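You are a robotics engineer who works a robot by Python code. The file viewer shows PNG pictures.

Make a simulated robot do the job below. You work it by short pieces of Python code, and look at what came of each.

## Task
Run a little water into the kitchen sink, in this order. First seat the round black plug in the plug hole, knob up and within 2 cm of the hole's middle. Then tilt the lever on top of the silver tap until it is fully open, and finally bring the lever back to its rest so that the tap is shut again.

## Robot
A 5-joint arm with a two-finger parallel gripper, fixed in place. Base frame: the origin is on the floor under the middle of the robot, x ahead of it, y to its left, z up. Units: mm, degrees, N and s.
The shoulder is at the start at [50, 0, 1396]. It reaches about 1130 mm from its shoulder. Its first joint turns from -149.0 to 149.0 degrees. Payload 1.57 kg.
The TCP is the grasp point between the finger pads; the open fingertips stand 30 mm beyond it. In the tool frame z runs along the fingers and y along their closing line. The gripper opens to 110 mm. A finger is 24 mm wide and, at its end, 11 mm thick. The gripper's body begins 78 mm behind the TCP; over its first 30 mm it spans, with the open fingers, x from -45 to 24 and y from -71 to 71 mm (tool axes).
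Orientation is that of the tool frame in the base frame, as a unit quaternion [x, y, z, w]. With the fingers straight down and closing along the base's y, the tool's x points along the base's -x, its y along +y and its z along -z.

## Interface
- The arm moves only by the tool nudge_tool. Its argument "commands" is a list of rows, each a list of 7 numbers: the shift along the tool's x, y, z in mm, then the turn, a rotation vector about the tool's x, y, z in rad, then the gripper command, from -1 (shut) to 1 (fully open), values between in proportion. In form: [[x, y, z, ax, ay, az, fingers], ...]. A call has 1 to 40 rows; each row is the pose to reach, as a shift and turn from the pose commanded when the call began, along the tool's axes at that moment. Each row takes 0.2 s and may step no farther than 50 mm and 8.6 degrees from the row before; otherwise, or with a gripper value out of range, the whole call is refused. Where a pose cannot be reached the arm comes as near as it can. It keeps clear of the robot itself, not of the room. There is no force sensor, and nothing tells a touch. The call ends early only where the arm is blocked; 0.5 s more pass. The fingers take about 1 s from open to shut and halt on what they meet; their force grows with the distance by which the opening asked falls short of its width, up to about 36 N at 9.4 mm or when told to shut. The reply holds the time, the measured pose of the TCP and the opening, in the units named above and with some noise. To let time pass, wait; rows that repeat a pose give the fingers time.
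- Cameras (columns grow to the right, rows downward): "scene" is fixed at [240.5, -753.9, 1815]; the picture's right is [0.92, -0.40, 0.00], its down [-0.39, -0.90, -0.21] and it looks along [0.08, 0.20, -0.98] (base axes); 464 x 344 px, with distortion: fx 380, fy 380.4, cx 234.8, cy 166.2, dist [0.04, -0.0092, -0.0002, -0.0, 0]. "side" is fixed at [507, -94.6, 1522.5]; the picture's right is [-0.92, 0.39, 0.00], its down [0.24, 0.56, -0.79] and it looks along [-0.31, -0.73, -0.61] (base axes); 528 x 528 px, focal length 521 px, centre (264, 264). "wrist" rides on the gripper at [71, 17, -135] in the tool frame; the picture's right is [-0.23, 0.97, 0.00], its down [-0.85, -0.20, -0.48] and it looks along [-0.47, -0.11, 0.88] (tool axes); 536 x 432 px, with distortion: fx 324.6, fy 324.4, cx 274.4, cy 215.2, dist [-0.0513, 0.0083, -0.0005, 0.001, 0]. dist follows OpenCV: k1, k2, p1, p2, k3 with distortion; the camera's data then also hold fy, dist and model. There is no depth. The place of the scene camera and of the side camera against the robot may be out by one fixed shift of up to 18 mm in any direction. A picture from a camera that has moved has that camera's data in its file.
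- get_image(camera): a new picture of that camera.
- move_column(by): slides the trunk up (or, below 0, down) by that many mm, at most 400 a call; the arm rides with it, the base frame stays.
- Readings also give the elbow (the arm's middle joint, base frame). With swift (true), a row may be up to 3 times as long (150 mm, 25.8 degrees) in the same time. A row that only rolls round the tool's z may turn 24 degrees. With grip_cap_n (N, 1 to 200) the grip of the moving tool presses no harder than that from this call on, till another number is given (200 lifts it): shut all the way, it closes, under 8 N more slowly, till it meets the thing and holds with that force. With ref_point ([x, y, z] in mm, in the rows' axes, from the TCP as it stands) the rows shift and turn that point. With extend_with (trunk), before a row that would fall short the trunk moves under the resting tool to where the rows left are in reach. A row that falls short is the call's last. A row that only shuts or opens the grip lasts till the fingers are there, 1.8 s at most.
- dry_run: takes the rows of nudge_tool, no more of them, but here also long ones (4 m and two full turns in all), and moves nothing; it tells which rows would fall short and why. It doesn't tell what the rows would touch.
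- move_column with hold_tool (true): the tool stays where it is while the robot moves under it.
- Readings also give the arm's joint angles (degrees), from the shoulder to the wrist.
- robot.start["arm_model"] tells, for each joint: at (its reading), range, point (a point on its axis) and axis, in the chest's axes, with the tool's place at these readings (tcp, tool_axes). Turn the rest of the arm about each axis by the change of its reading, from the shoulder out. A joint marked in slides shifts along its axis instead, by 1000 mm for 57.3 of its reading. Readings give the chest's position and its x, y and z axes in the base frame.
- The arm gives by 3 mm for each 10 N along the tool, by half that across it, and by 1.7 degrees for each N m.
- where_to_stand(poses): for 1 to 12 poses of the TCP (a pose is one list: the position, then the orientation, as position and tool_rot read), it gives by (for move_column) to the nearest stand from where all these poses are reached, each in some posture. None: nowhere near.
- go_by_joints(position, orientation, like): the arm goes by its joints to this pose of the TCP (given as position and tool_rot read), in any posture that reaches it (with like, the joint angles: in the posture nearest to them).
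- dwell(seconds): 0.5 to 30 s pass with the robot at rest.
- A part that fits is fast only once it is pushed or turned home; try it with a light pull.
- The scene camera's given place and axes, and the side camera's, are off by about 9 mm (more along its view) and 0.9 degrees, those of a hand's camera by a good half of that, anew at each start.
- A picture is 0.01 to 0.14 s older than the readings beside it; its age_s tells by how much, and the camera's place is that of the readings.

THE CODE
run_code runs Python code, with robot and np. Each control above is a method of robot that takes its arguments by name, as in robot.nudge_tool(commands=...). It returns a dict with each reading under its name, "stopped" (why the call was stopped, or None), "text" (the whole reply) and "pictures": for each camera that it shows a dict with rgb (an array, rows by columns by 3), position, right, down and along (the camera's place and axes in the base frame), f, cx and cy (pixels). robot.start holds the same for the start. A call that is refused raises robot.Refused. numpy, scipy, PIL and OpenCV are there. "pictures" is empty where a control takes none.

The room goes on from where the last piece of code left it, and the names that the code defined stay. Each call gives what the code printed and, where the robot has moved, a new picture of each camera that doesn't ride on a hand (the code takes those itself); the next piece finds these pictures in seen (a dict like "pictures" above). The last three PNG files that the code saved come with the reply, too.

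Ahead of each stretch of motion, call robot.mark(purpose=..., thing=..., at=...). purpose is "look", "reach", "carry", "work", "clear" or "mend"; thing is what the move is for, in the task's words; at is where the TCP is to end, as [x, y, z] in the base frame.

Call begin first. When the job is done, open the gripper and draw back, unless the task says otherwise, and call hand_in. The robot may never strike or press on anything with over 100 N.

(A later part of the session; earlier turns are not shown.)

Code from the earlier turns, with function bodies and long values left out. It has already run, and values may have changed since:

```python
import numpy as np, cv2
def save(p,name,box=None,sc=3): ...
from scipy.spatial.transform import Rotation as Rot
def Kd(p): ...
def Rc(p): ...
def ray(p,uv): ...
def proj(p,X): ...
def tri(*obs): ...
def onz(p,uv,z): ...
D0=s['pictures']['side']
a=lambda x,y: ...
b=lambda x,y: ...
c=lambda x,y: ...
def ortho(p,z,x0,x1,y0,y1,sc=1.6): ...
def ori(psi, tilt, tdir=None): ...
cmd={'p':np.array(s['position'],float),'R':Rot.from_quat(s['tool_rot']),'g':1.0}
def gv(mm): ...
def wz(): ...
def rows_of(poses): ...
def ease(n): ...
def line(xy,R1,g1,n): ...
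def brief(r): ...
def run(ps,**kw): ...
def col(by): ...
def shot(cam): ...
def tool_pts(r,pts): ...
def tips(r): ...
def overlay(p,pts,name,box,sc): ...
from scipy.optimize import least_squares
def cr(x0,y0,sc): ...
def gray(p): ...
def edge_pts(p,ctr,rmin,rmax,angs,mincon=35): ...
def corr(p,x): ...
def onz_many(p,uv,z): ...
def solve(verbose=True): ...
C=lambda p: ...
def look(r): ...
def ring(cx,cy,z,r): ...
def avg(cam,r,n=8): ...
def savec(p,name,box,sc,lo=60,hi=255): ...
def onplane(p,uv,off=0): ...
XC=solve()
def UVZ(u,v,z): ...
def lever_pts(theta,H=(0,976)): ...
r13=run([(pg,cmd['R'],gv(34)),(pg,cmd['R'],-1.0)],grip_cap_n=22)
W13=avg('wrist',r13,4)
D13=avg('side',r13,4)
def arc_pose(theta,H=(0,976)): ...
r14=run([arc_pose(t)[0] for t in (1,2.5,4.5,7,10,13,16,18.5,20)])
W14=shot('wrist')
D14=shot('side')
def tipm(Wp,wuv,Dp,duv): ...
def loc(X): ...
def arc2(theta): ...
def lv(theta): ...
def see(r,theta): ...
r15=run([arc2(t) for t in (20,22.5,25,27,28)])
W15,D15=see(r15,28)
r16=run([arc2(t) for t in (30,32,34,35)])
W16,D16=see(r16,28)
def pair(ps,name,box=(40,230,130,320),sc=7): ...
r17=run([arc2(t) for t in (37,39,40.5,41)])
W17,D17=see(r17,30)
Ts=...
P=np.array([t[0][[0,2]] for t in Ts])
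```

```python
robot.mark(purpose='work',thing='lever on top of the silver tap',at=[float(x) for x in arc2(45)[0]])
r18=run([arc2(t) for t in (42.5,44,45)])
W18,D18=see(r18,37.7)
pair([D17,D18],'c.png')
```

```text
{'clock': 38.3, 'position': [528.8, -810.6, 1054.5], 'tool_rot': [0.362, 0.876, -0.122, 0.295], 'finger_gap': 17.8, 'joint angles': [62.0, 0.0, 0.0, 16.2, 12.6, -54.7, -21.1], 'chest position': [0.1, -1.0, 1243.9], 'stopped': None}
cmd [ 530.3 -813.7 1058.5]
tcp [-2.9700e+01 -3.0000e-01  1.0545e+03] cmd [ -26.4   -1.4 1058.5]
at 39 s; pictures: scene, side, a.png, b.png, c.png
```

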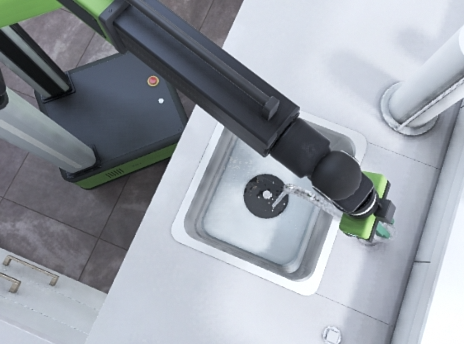

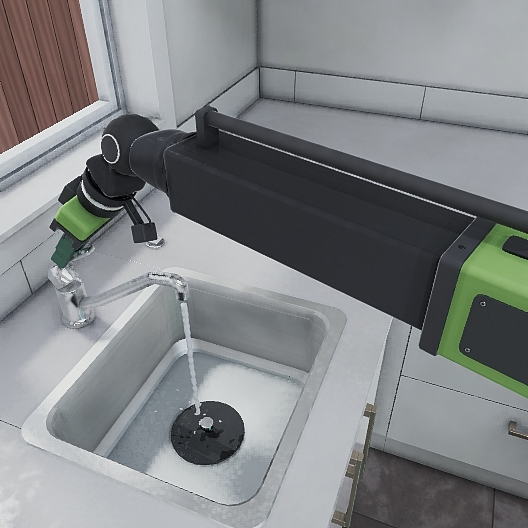

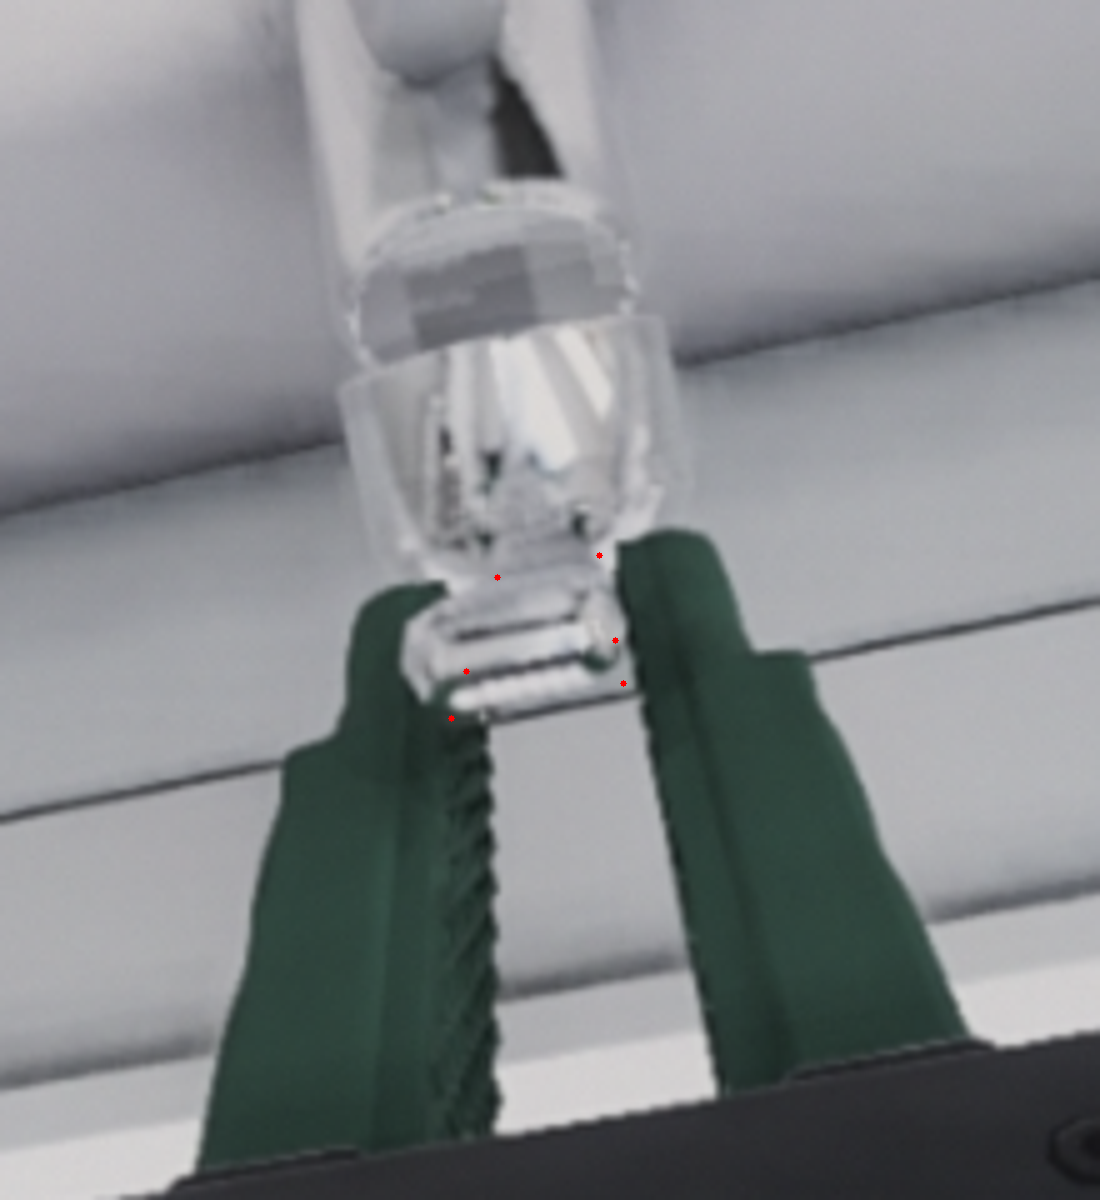

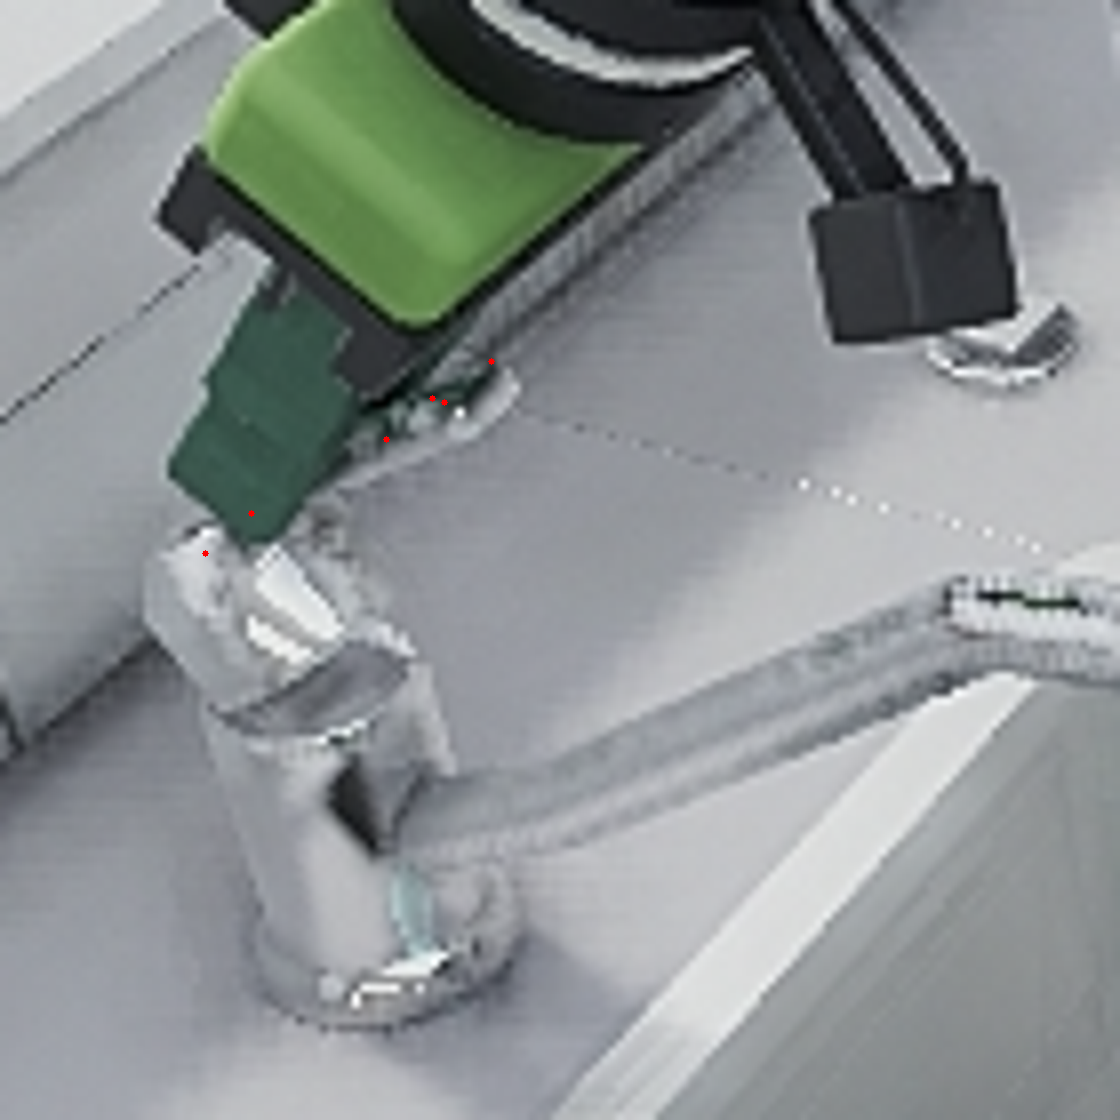

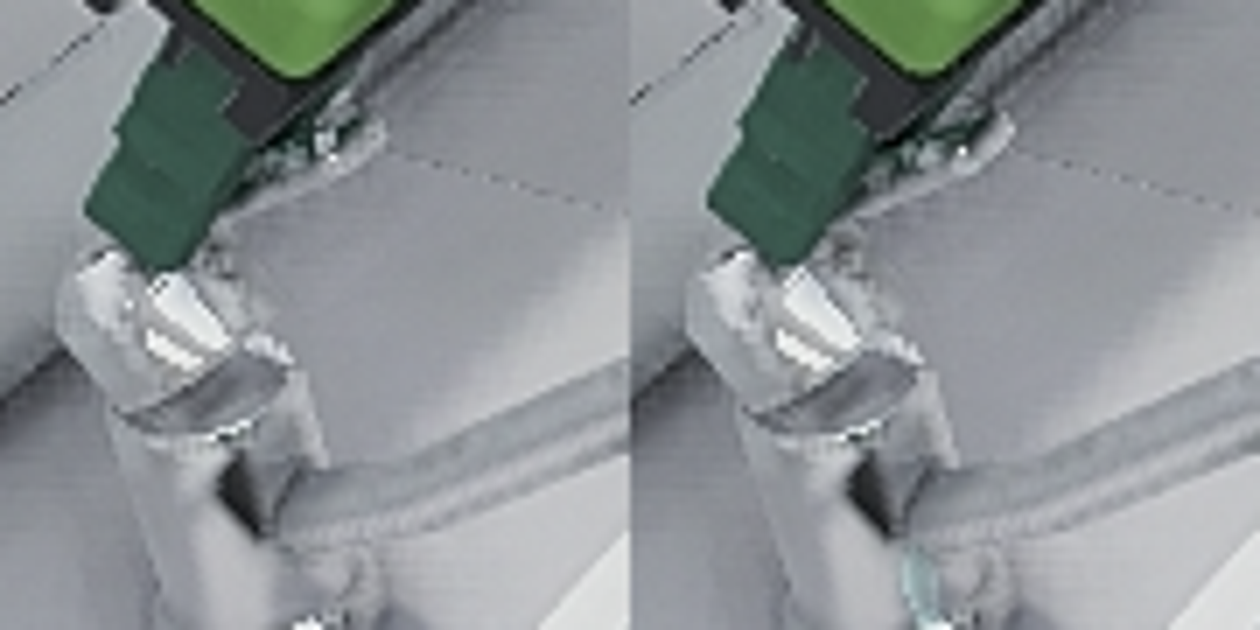

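```python
robot.mark(purpose='work',thing='lever on top of the silver tap',at=[float(x) for x in arc2(48.5)[0]])
r19=run([arc2(t) for t in (46.5,48,48.5)])
W19,D19=see(r19,37.7)
pair([D18,D19],'c.png')
```

```text
{'clock': 40.1, 'position': [530.5, -813.7, 1057.1], 'tool_rot': [0.362, 0.873, -0.124, 0.303], 'finger_gap': 17.8, 'joint angles': [62.0, 0.0, 0.0, 16.2, 13.0, -53.8, -21.2], 'chest position': [-0.0, -0.8, 1244.1], 'stopped': None}
cmd [ 532.6 -816.  1060.4]
tcp [ -26.3   -1.3 1057.1] cmd [ -23.2   -1.4 1060.4]
at 40 s; pictures: scene, side, a.png, b.png, c.png
```

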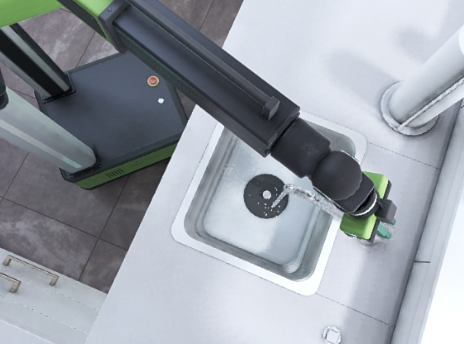

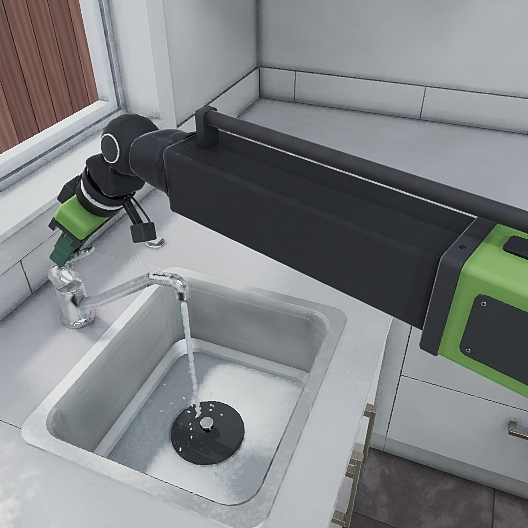

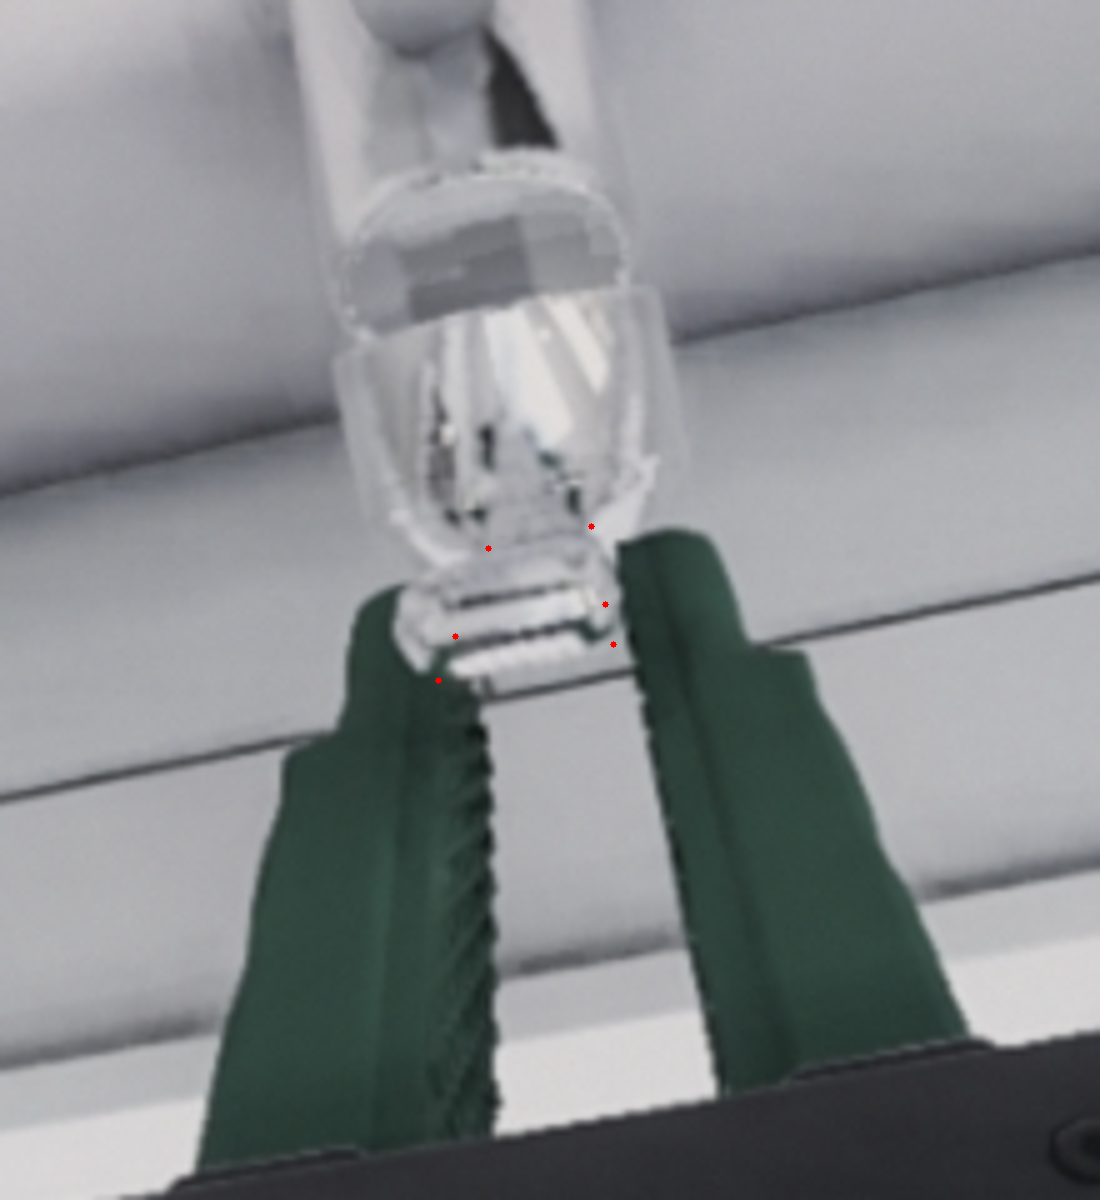

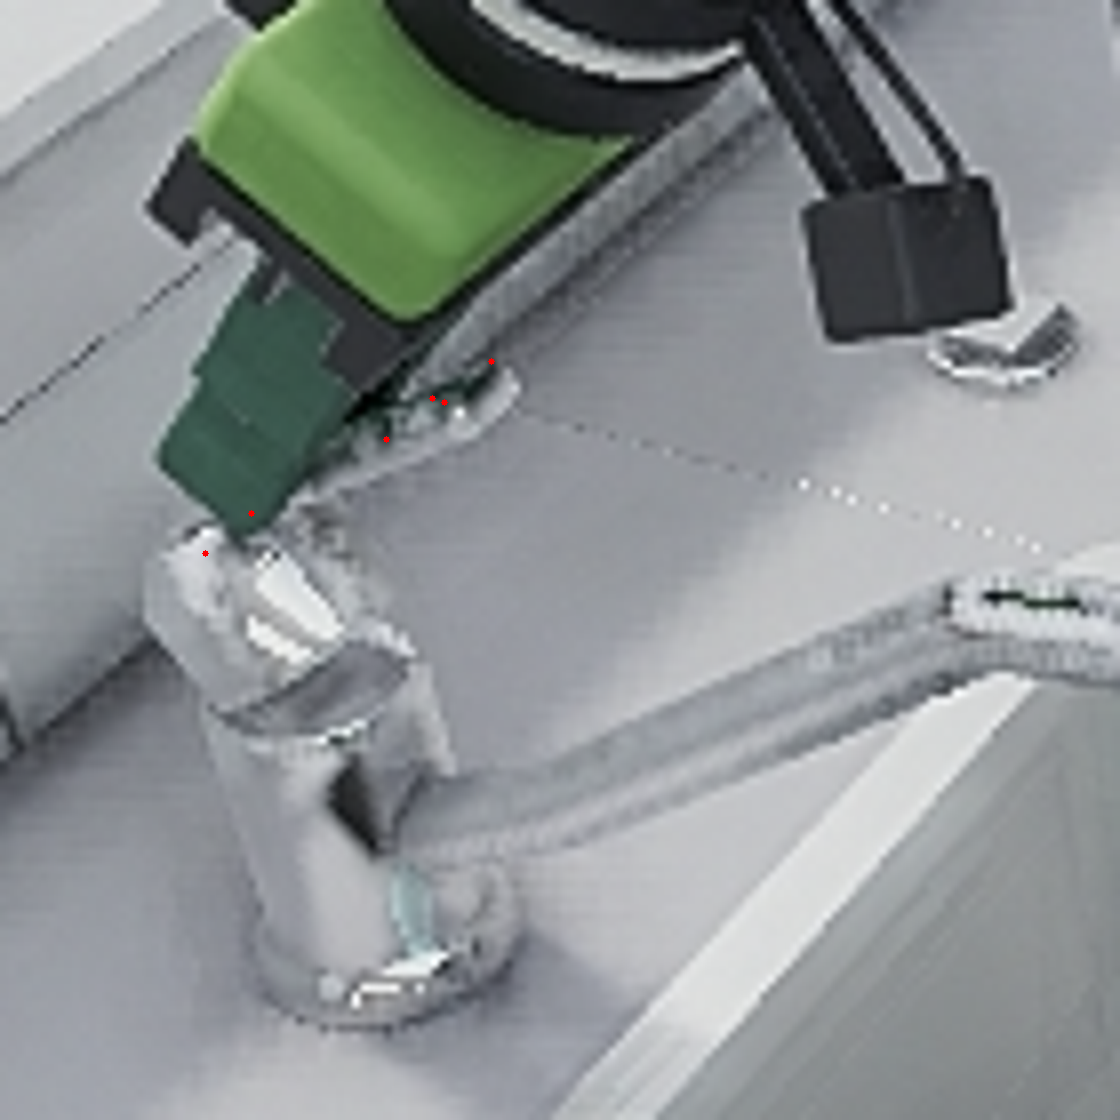

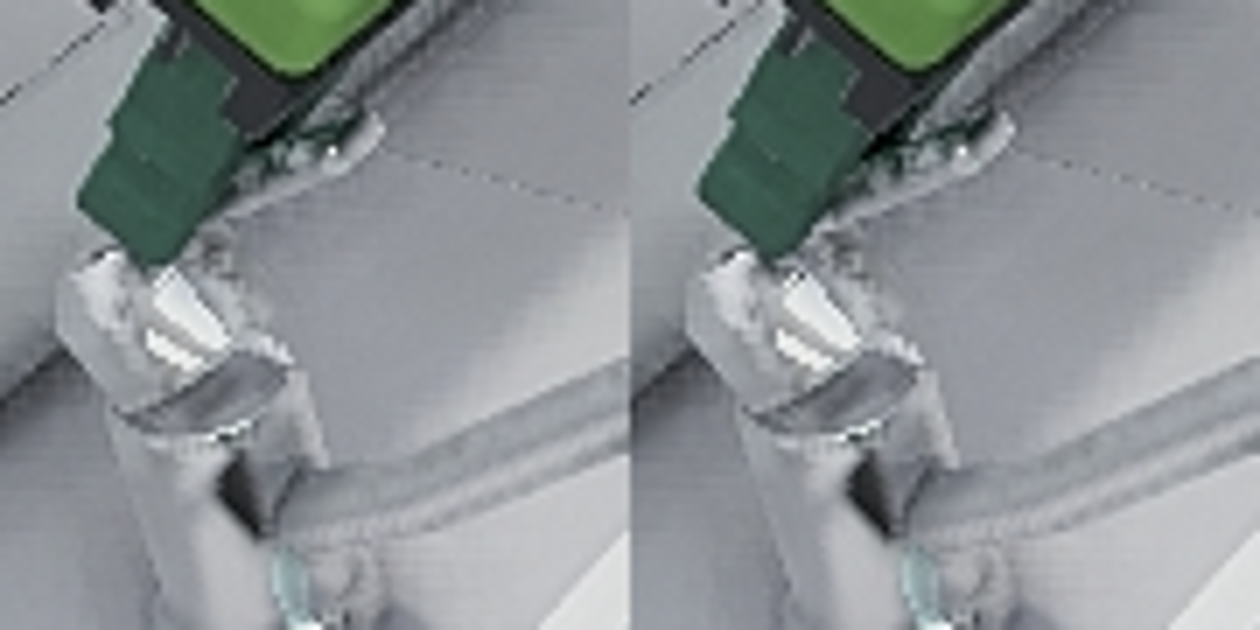

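```python
robot.mark(purpose='work',thing='lever on top of the silver tap',at=[float(x) for x in arc2(-1)[0]])
r20=run([arc2(t) for t in (46.5,43,38.5,33.5,28.5,23.5,18.5,14,10,6.5,3.5,1,-0.4,-1)])
W20,D20=see(r20,0)
pair([D13,D20],'c.png')
```

```text
{'clock': 42.8, 'position': [516.0, -798.2, 1028.6], 'tool_rot': [0.374, 0.903, -0.08, 0.196], 'finger_gap': 17.8, 'joint angles': [61.5, 0.0, 0.0, 17.8, 7.5, -66.7, -18.0], 'chest position': [-0.1, 1.3, 1245.5], 'stopped': 'stopped in row 12: the arm was blocked; the commanded pose is now the measured one'}
cmd [ 512.6 -796.1 1016.2]
tcp [-4.7500e+01 -5.0000e-01  1.0286e+03] cmd [ -51.3   -1.4 1016.2]
at 43 s; pictures: scene, side, a.png, b.png, c.png
```

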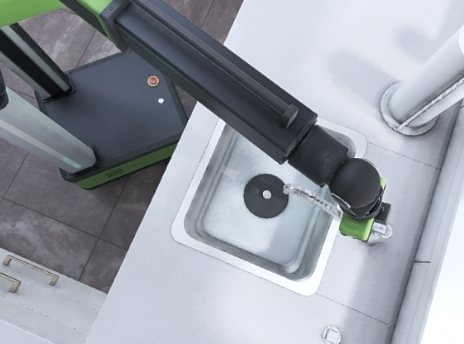

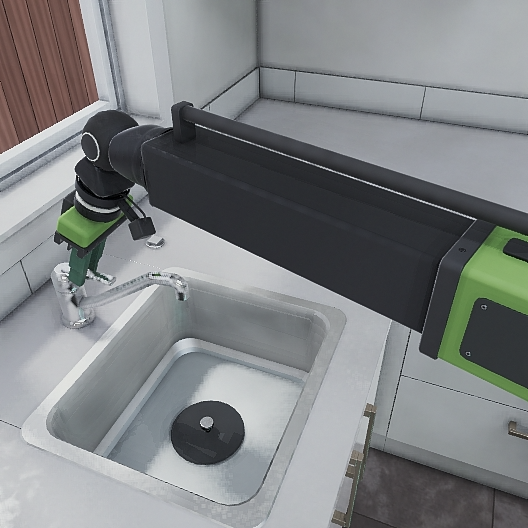

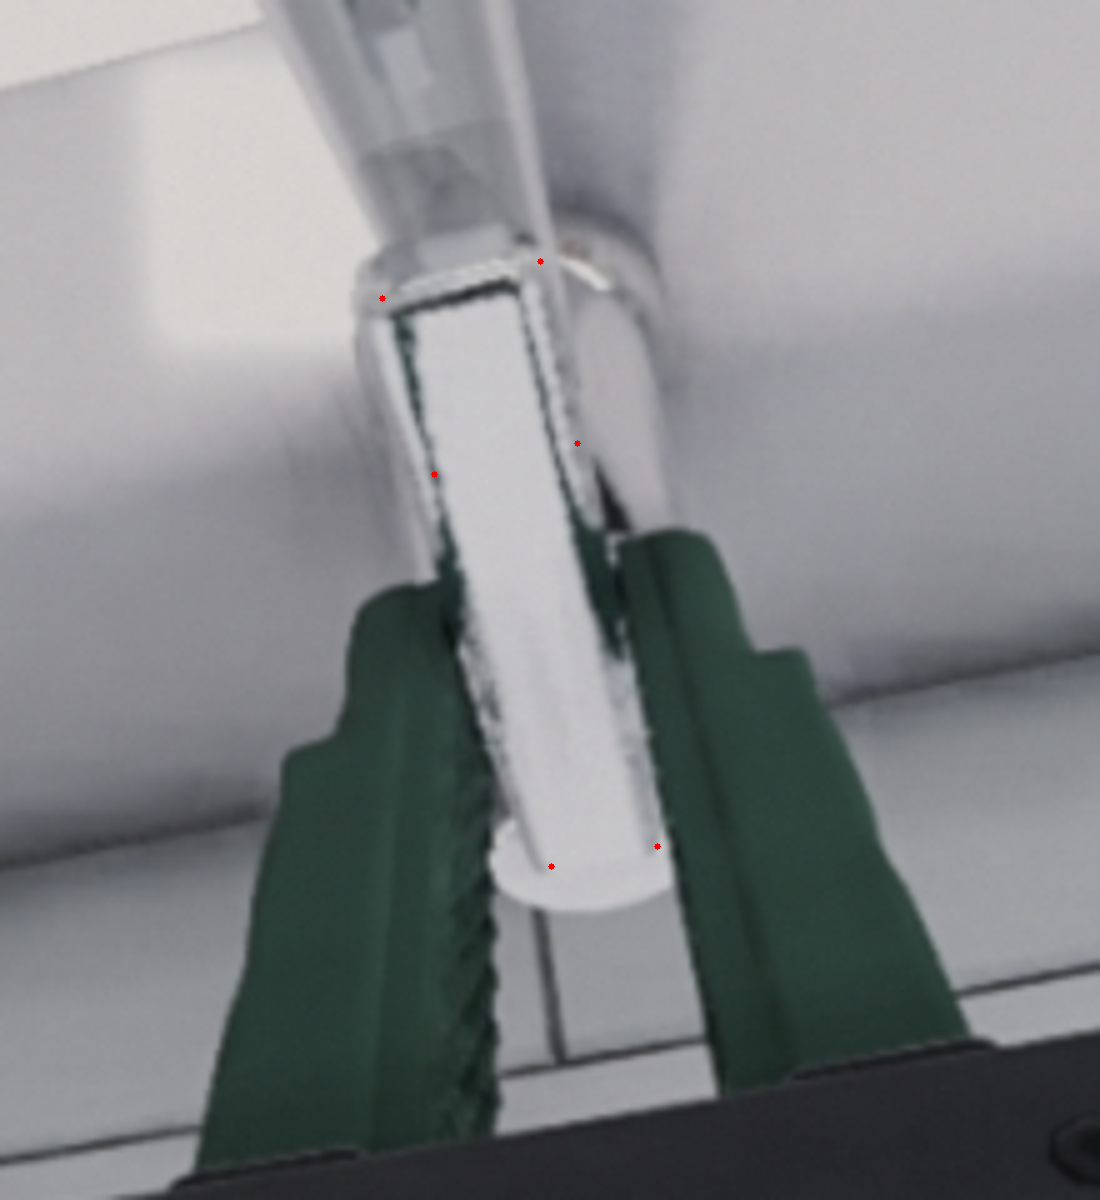

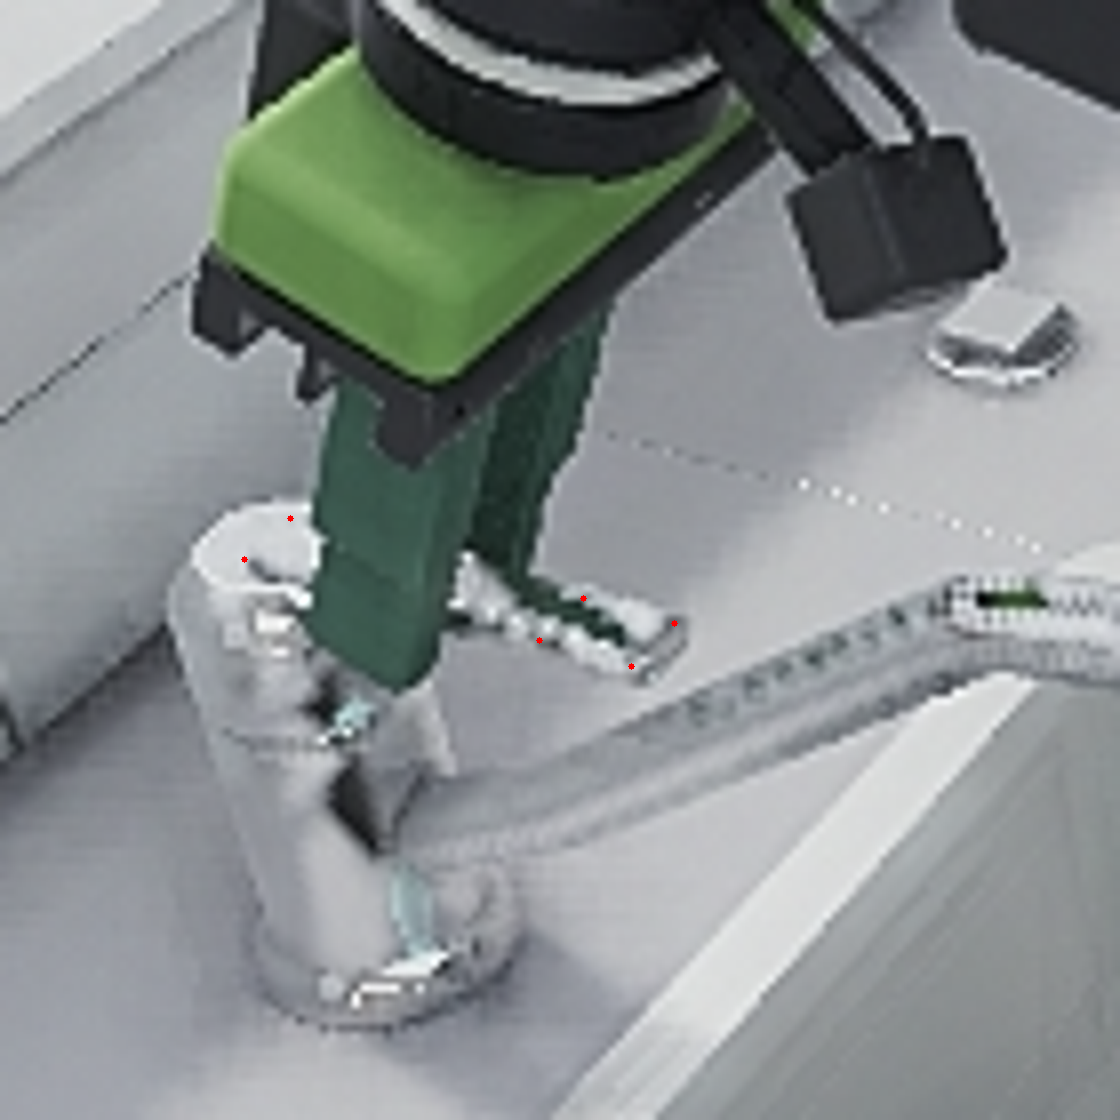

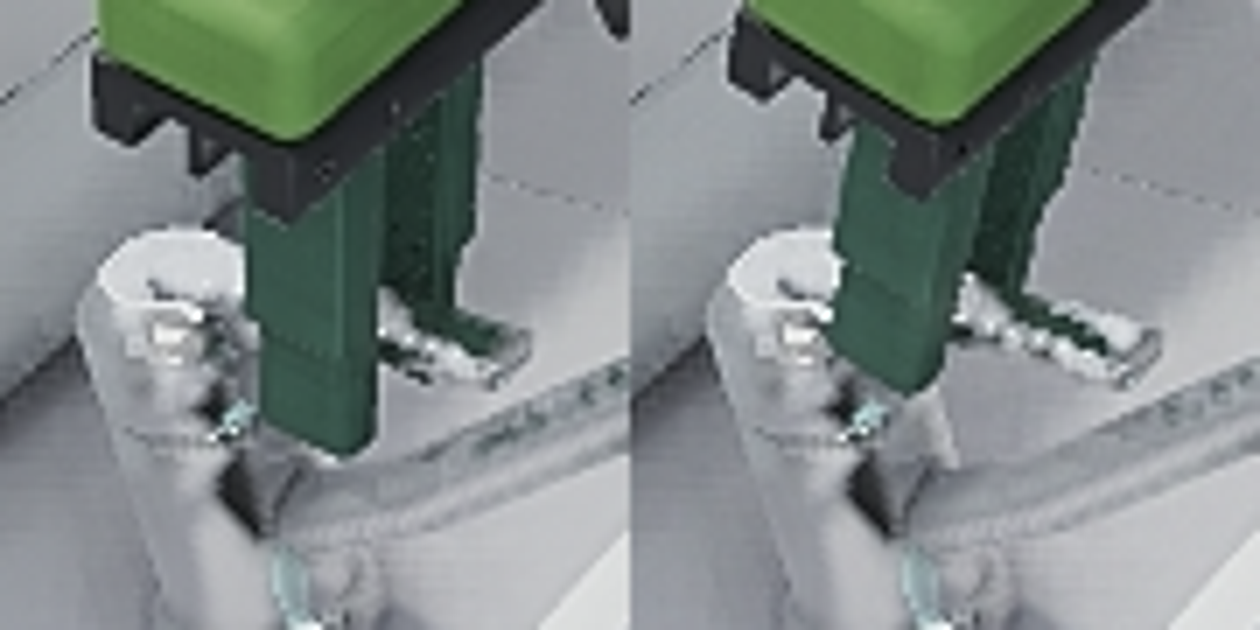

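```python
cmd['p']=np.array(r20['position'],float);cmd['R']=Rot.from_quat(r20['tool_rot'])
robot.mark(purpose='clear',thing='lever on top of the silver tap',at=[float(cmd['p'][0]),float(cmd['p'][1]),float(cmd['p'][2]+150)])
r21=run([(cmd['p'].copy(),cmd['R'],1.0)])
assert r21['finger_gap']>60
r22=col(150)
W22=avg('wrist',r22,3);S22=avg('scene',r22,4);D22=avg('side',r22,4)
pair([D0,D22],'a.png',(40,240,200,345),4)
overlay(C(D22),ring(*XC[25:27],XC[23],63.6),'b.png',(60,260,350,520),3)
save(W22,'c.png',None,2)
e=edge_pts(S22,proj(C(S22),[XC[25],XC[26],XC[23]])[0],17,27,range(0,360,10))
X,_=onz_many(C(S22),e,XC[23]);o=least_squares(lambda q:np.linalg.norm(X[:,:2]-q[:2],axis=1)-q[2],[389,-645,63],loss='soft_l1',f_scale=1)
print('plug centre',o.x.round(1),'hole',XC[25:27].round(1),'off',np.linalg.norm(o.x[:2]-XC[25:27]).round(1))
```

```text
{'clock': 43.7, 'position': [516.0, -799.8, 1028.5], 'tool_rot': [0.375, 0.902, -0.081, 0.196], 'finger_gap': 109.4, 'joint angles': [61.5, 0.0, 0.0, 17.8, 7.4, -66.6, -18.0], 'chest position': [0.2, 0.3, 1245.1], 'stopped': None}
cmd [ 516.  -798.2 1028.6]
{'clock': 46.1, 'position': [515.8, -799.4, 1178.1], 'tool_rot': [0.375, 0.903, -0.081, 0.196], 'finger_gap': 109.4, 'joint angles': [61.5, 0.0, 0.0, 17.8, 7.4, -66.7, -18.0], 'chest position': [-0.0, -0.5, 1395.0], 'stopped': None}
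cmd [ 516.  -798.2 1178.6]
plug centre [ 391.2 -644.5   63.9] hole [ 389.6 -644.4] off 1.6
at 46 s; pictures: scene, side, a.png, b.png, c.png
```

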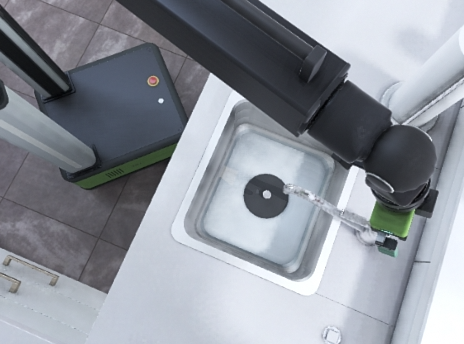

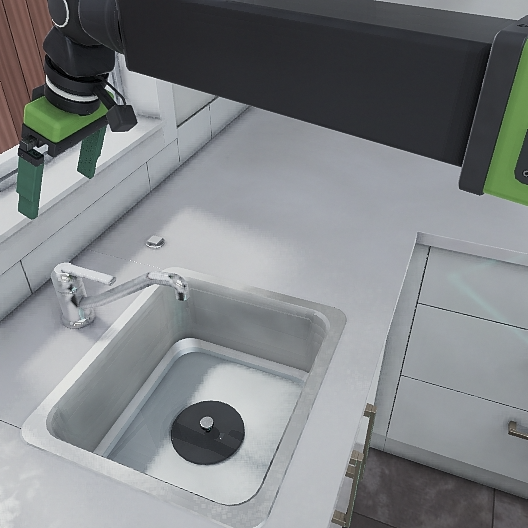

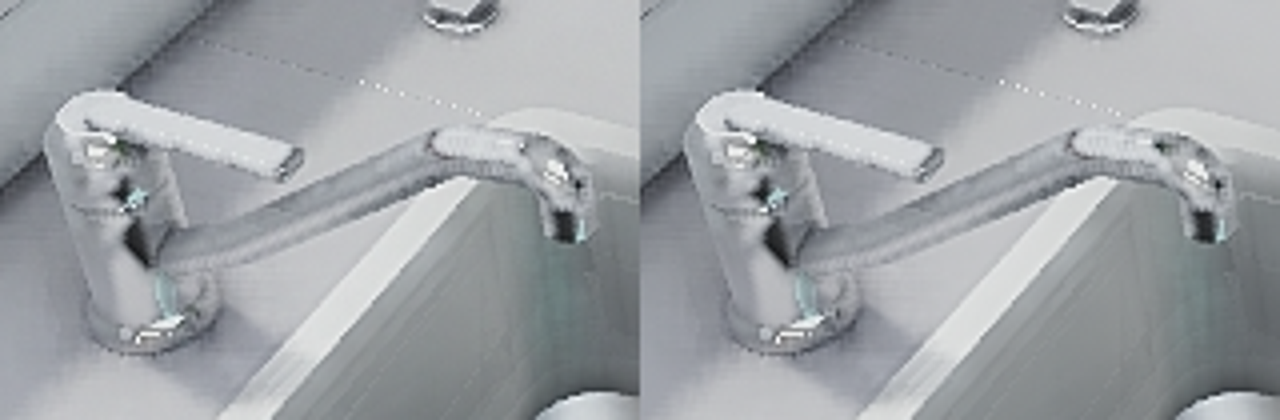

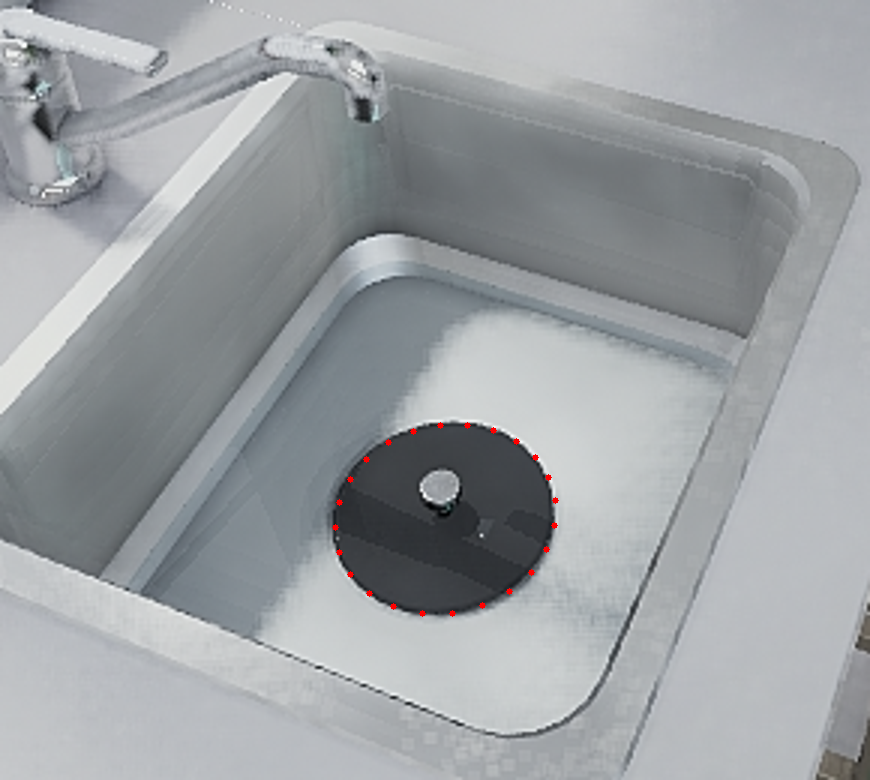

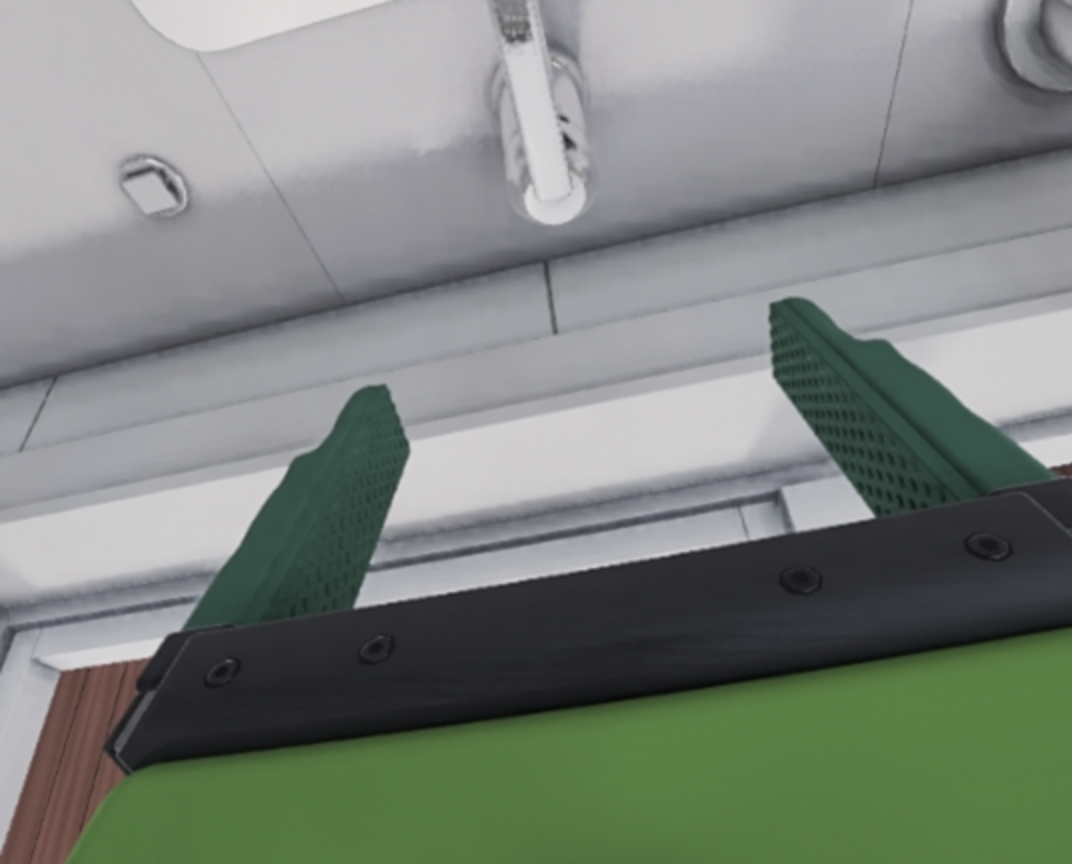

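Request:
hand_in()

```text
Handed in.
```

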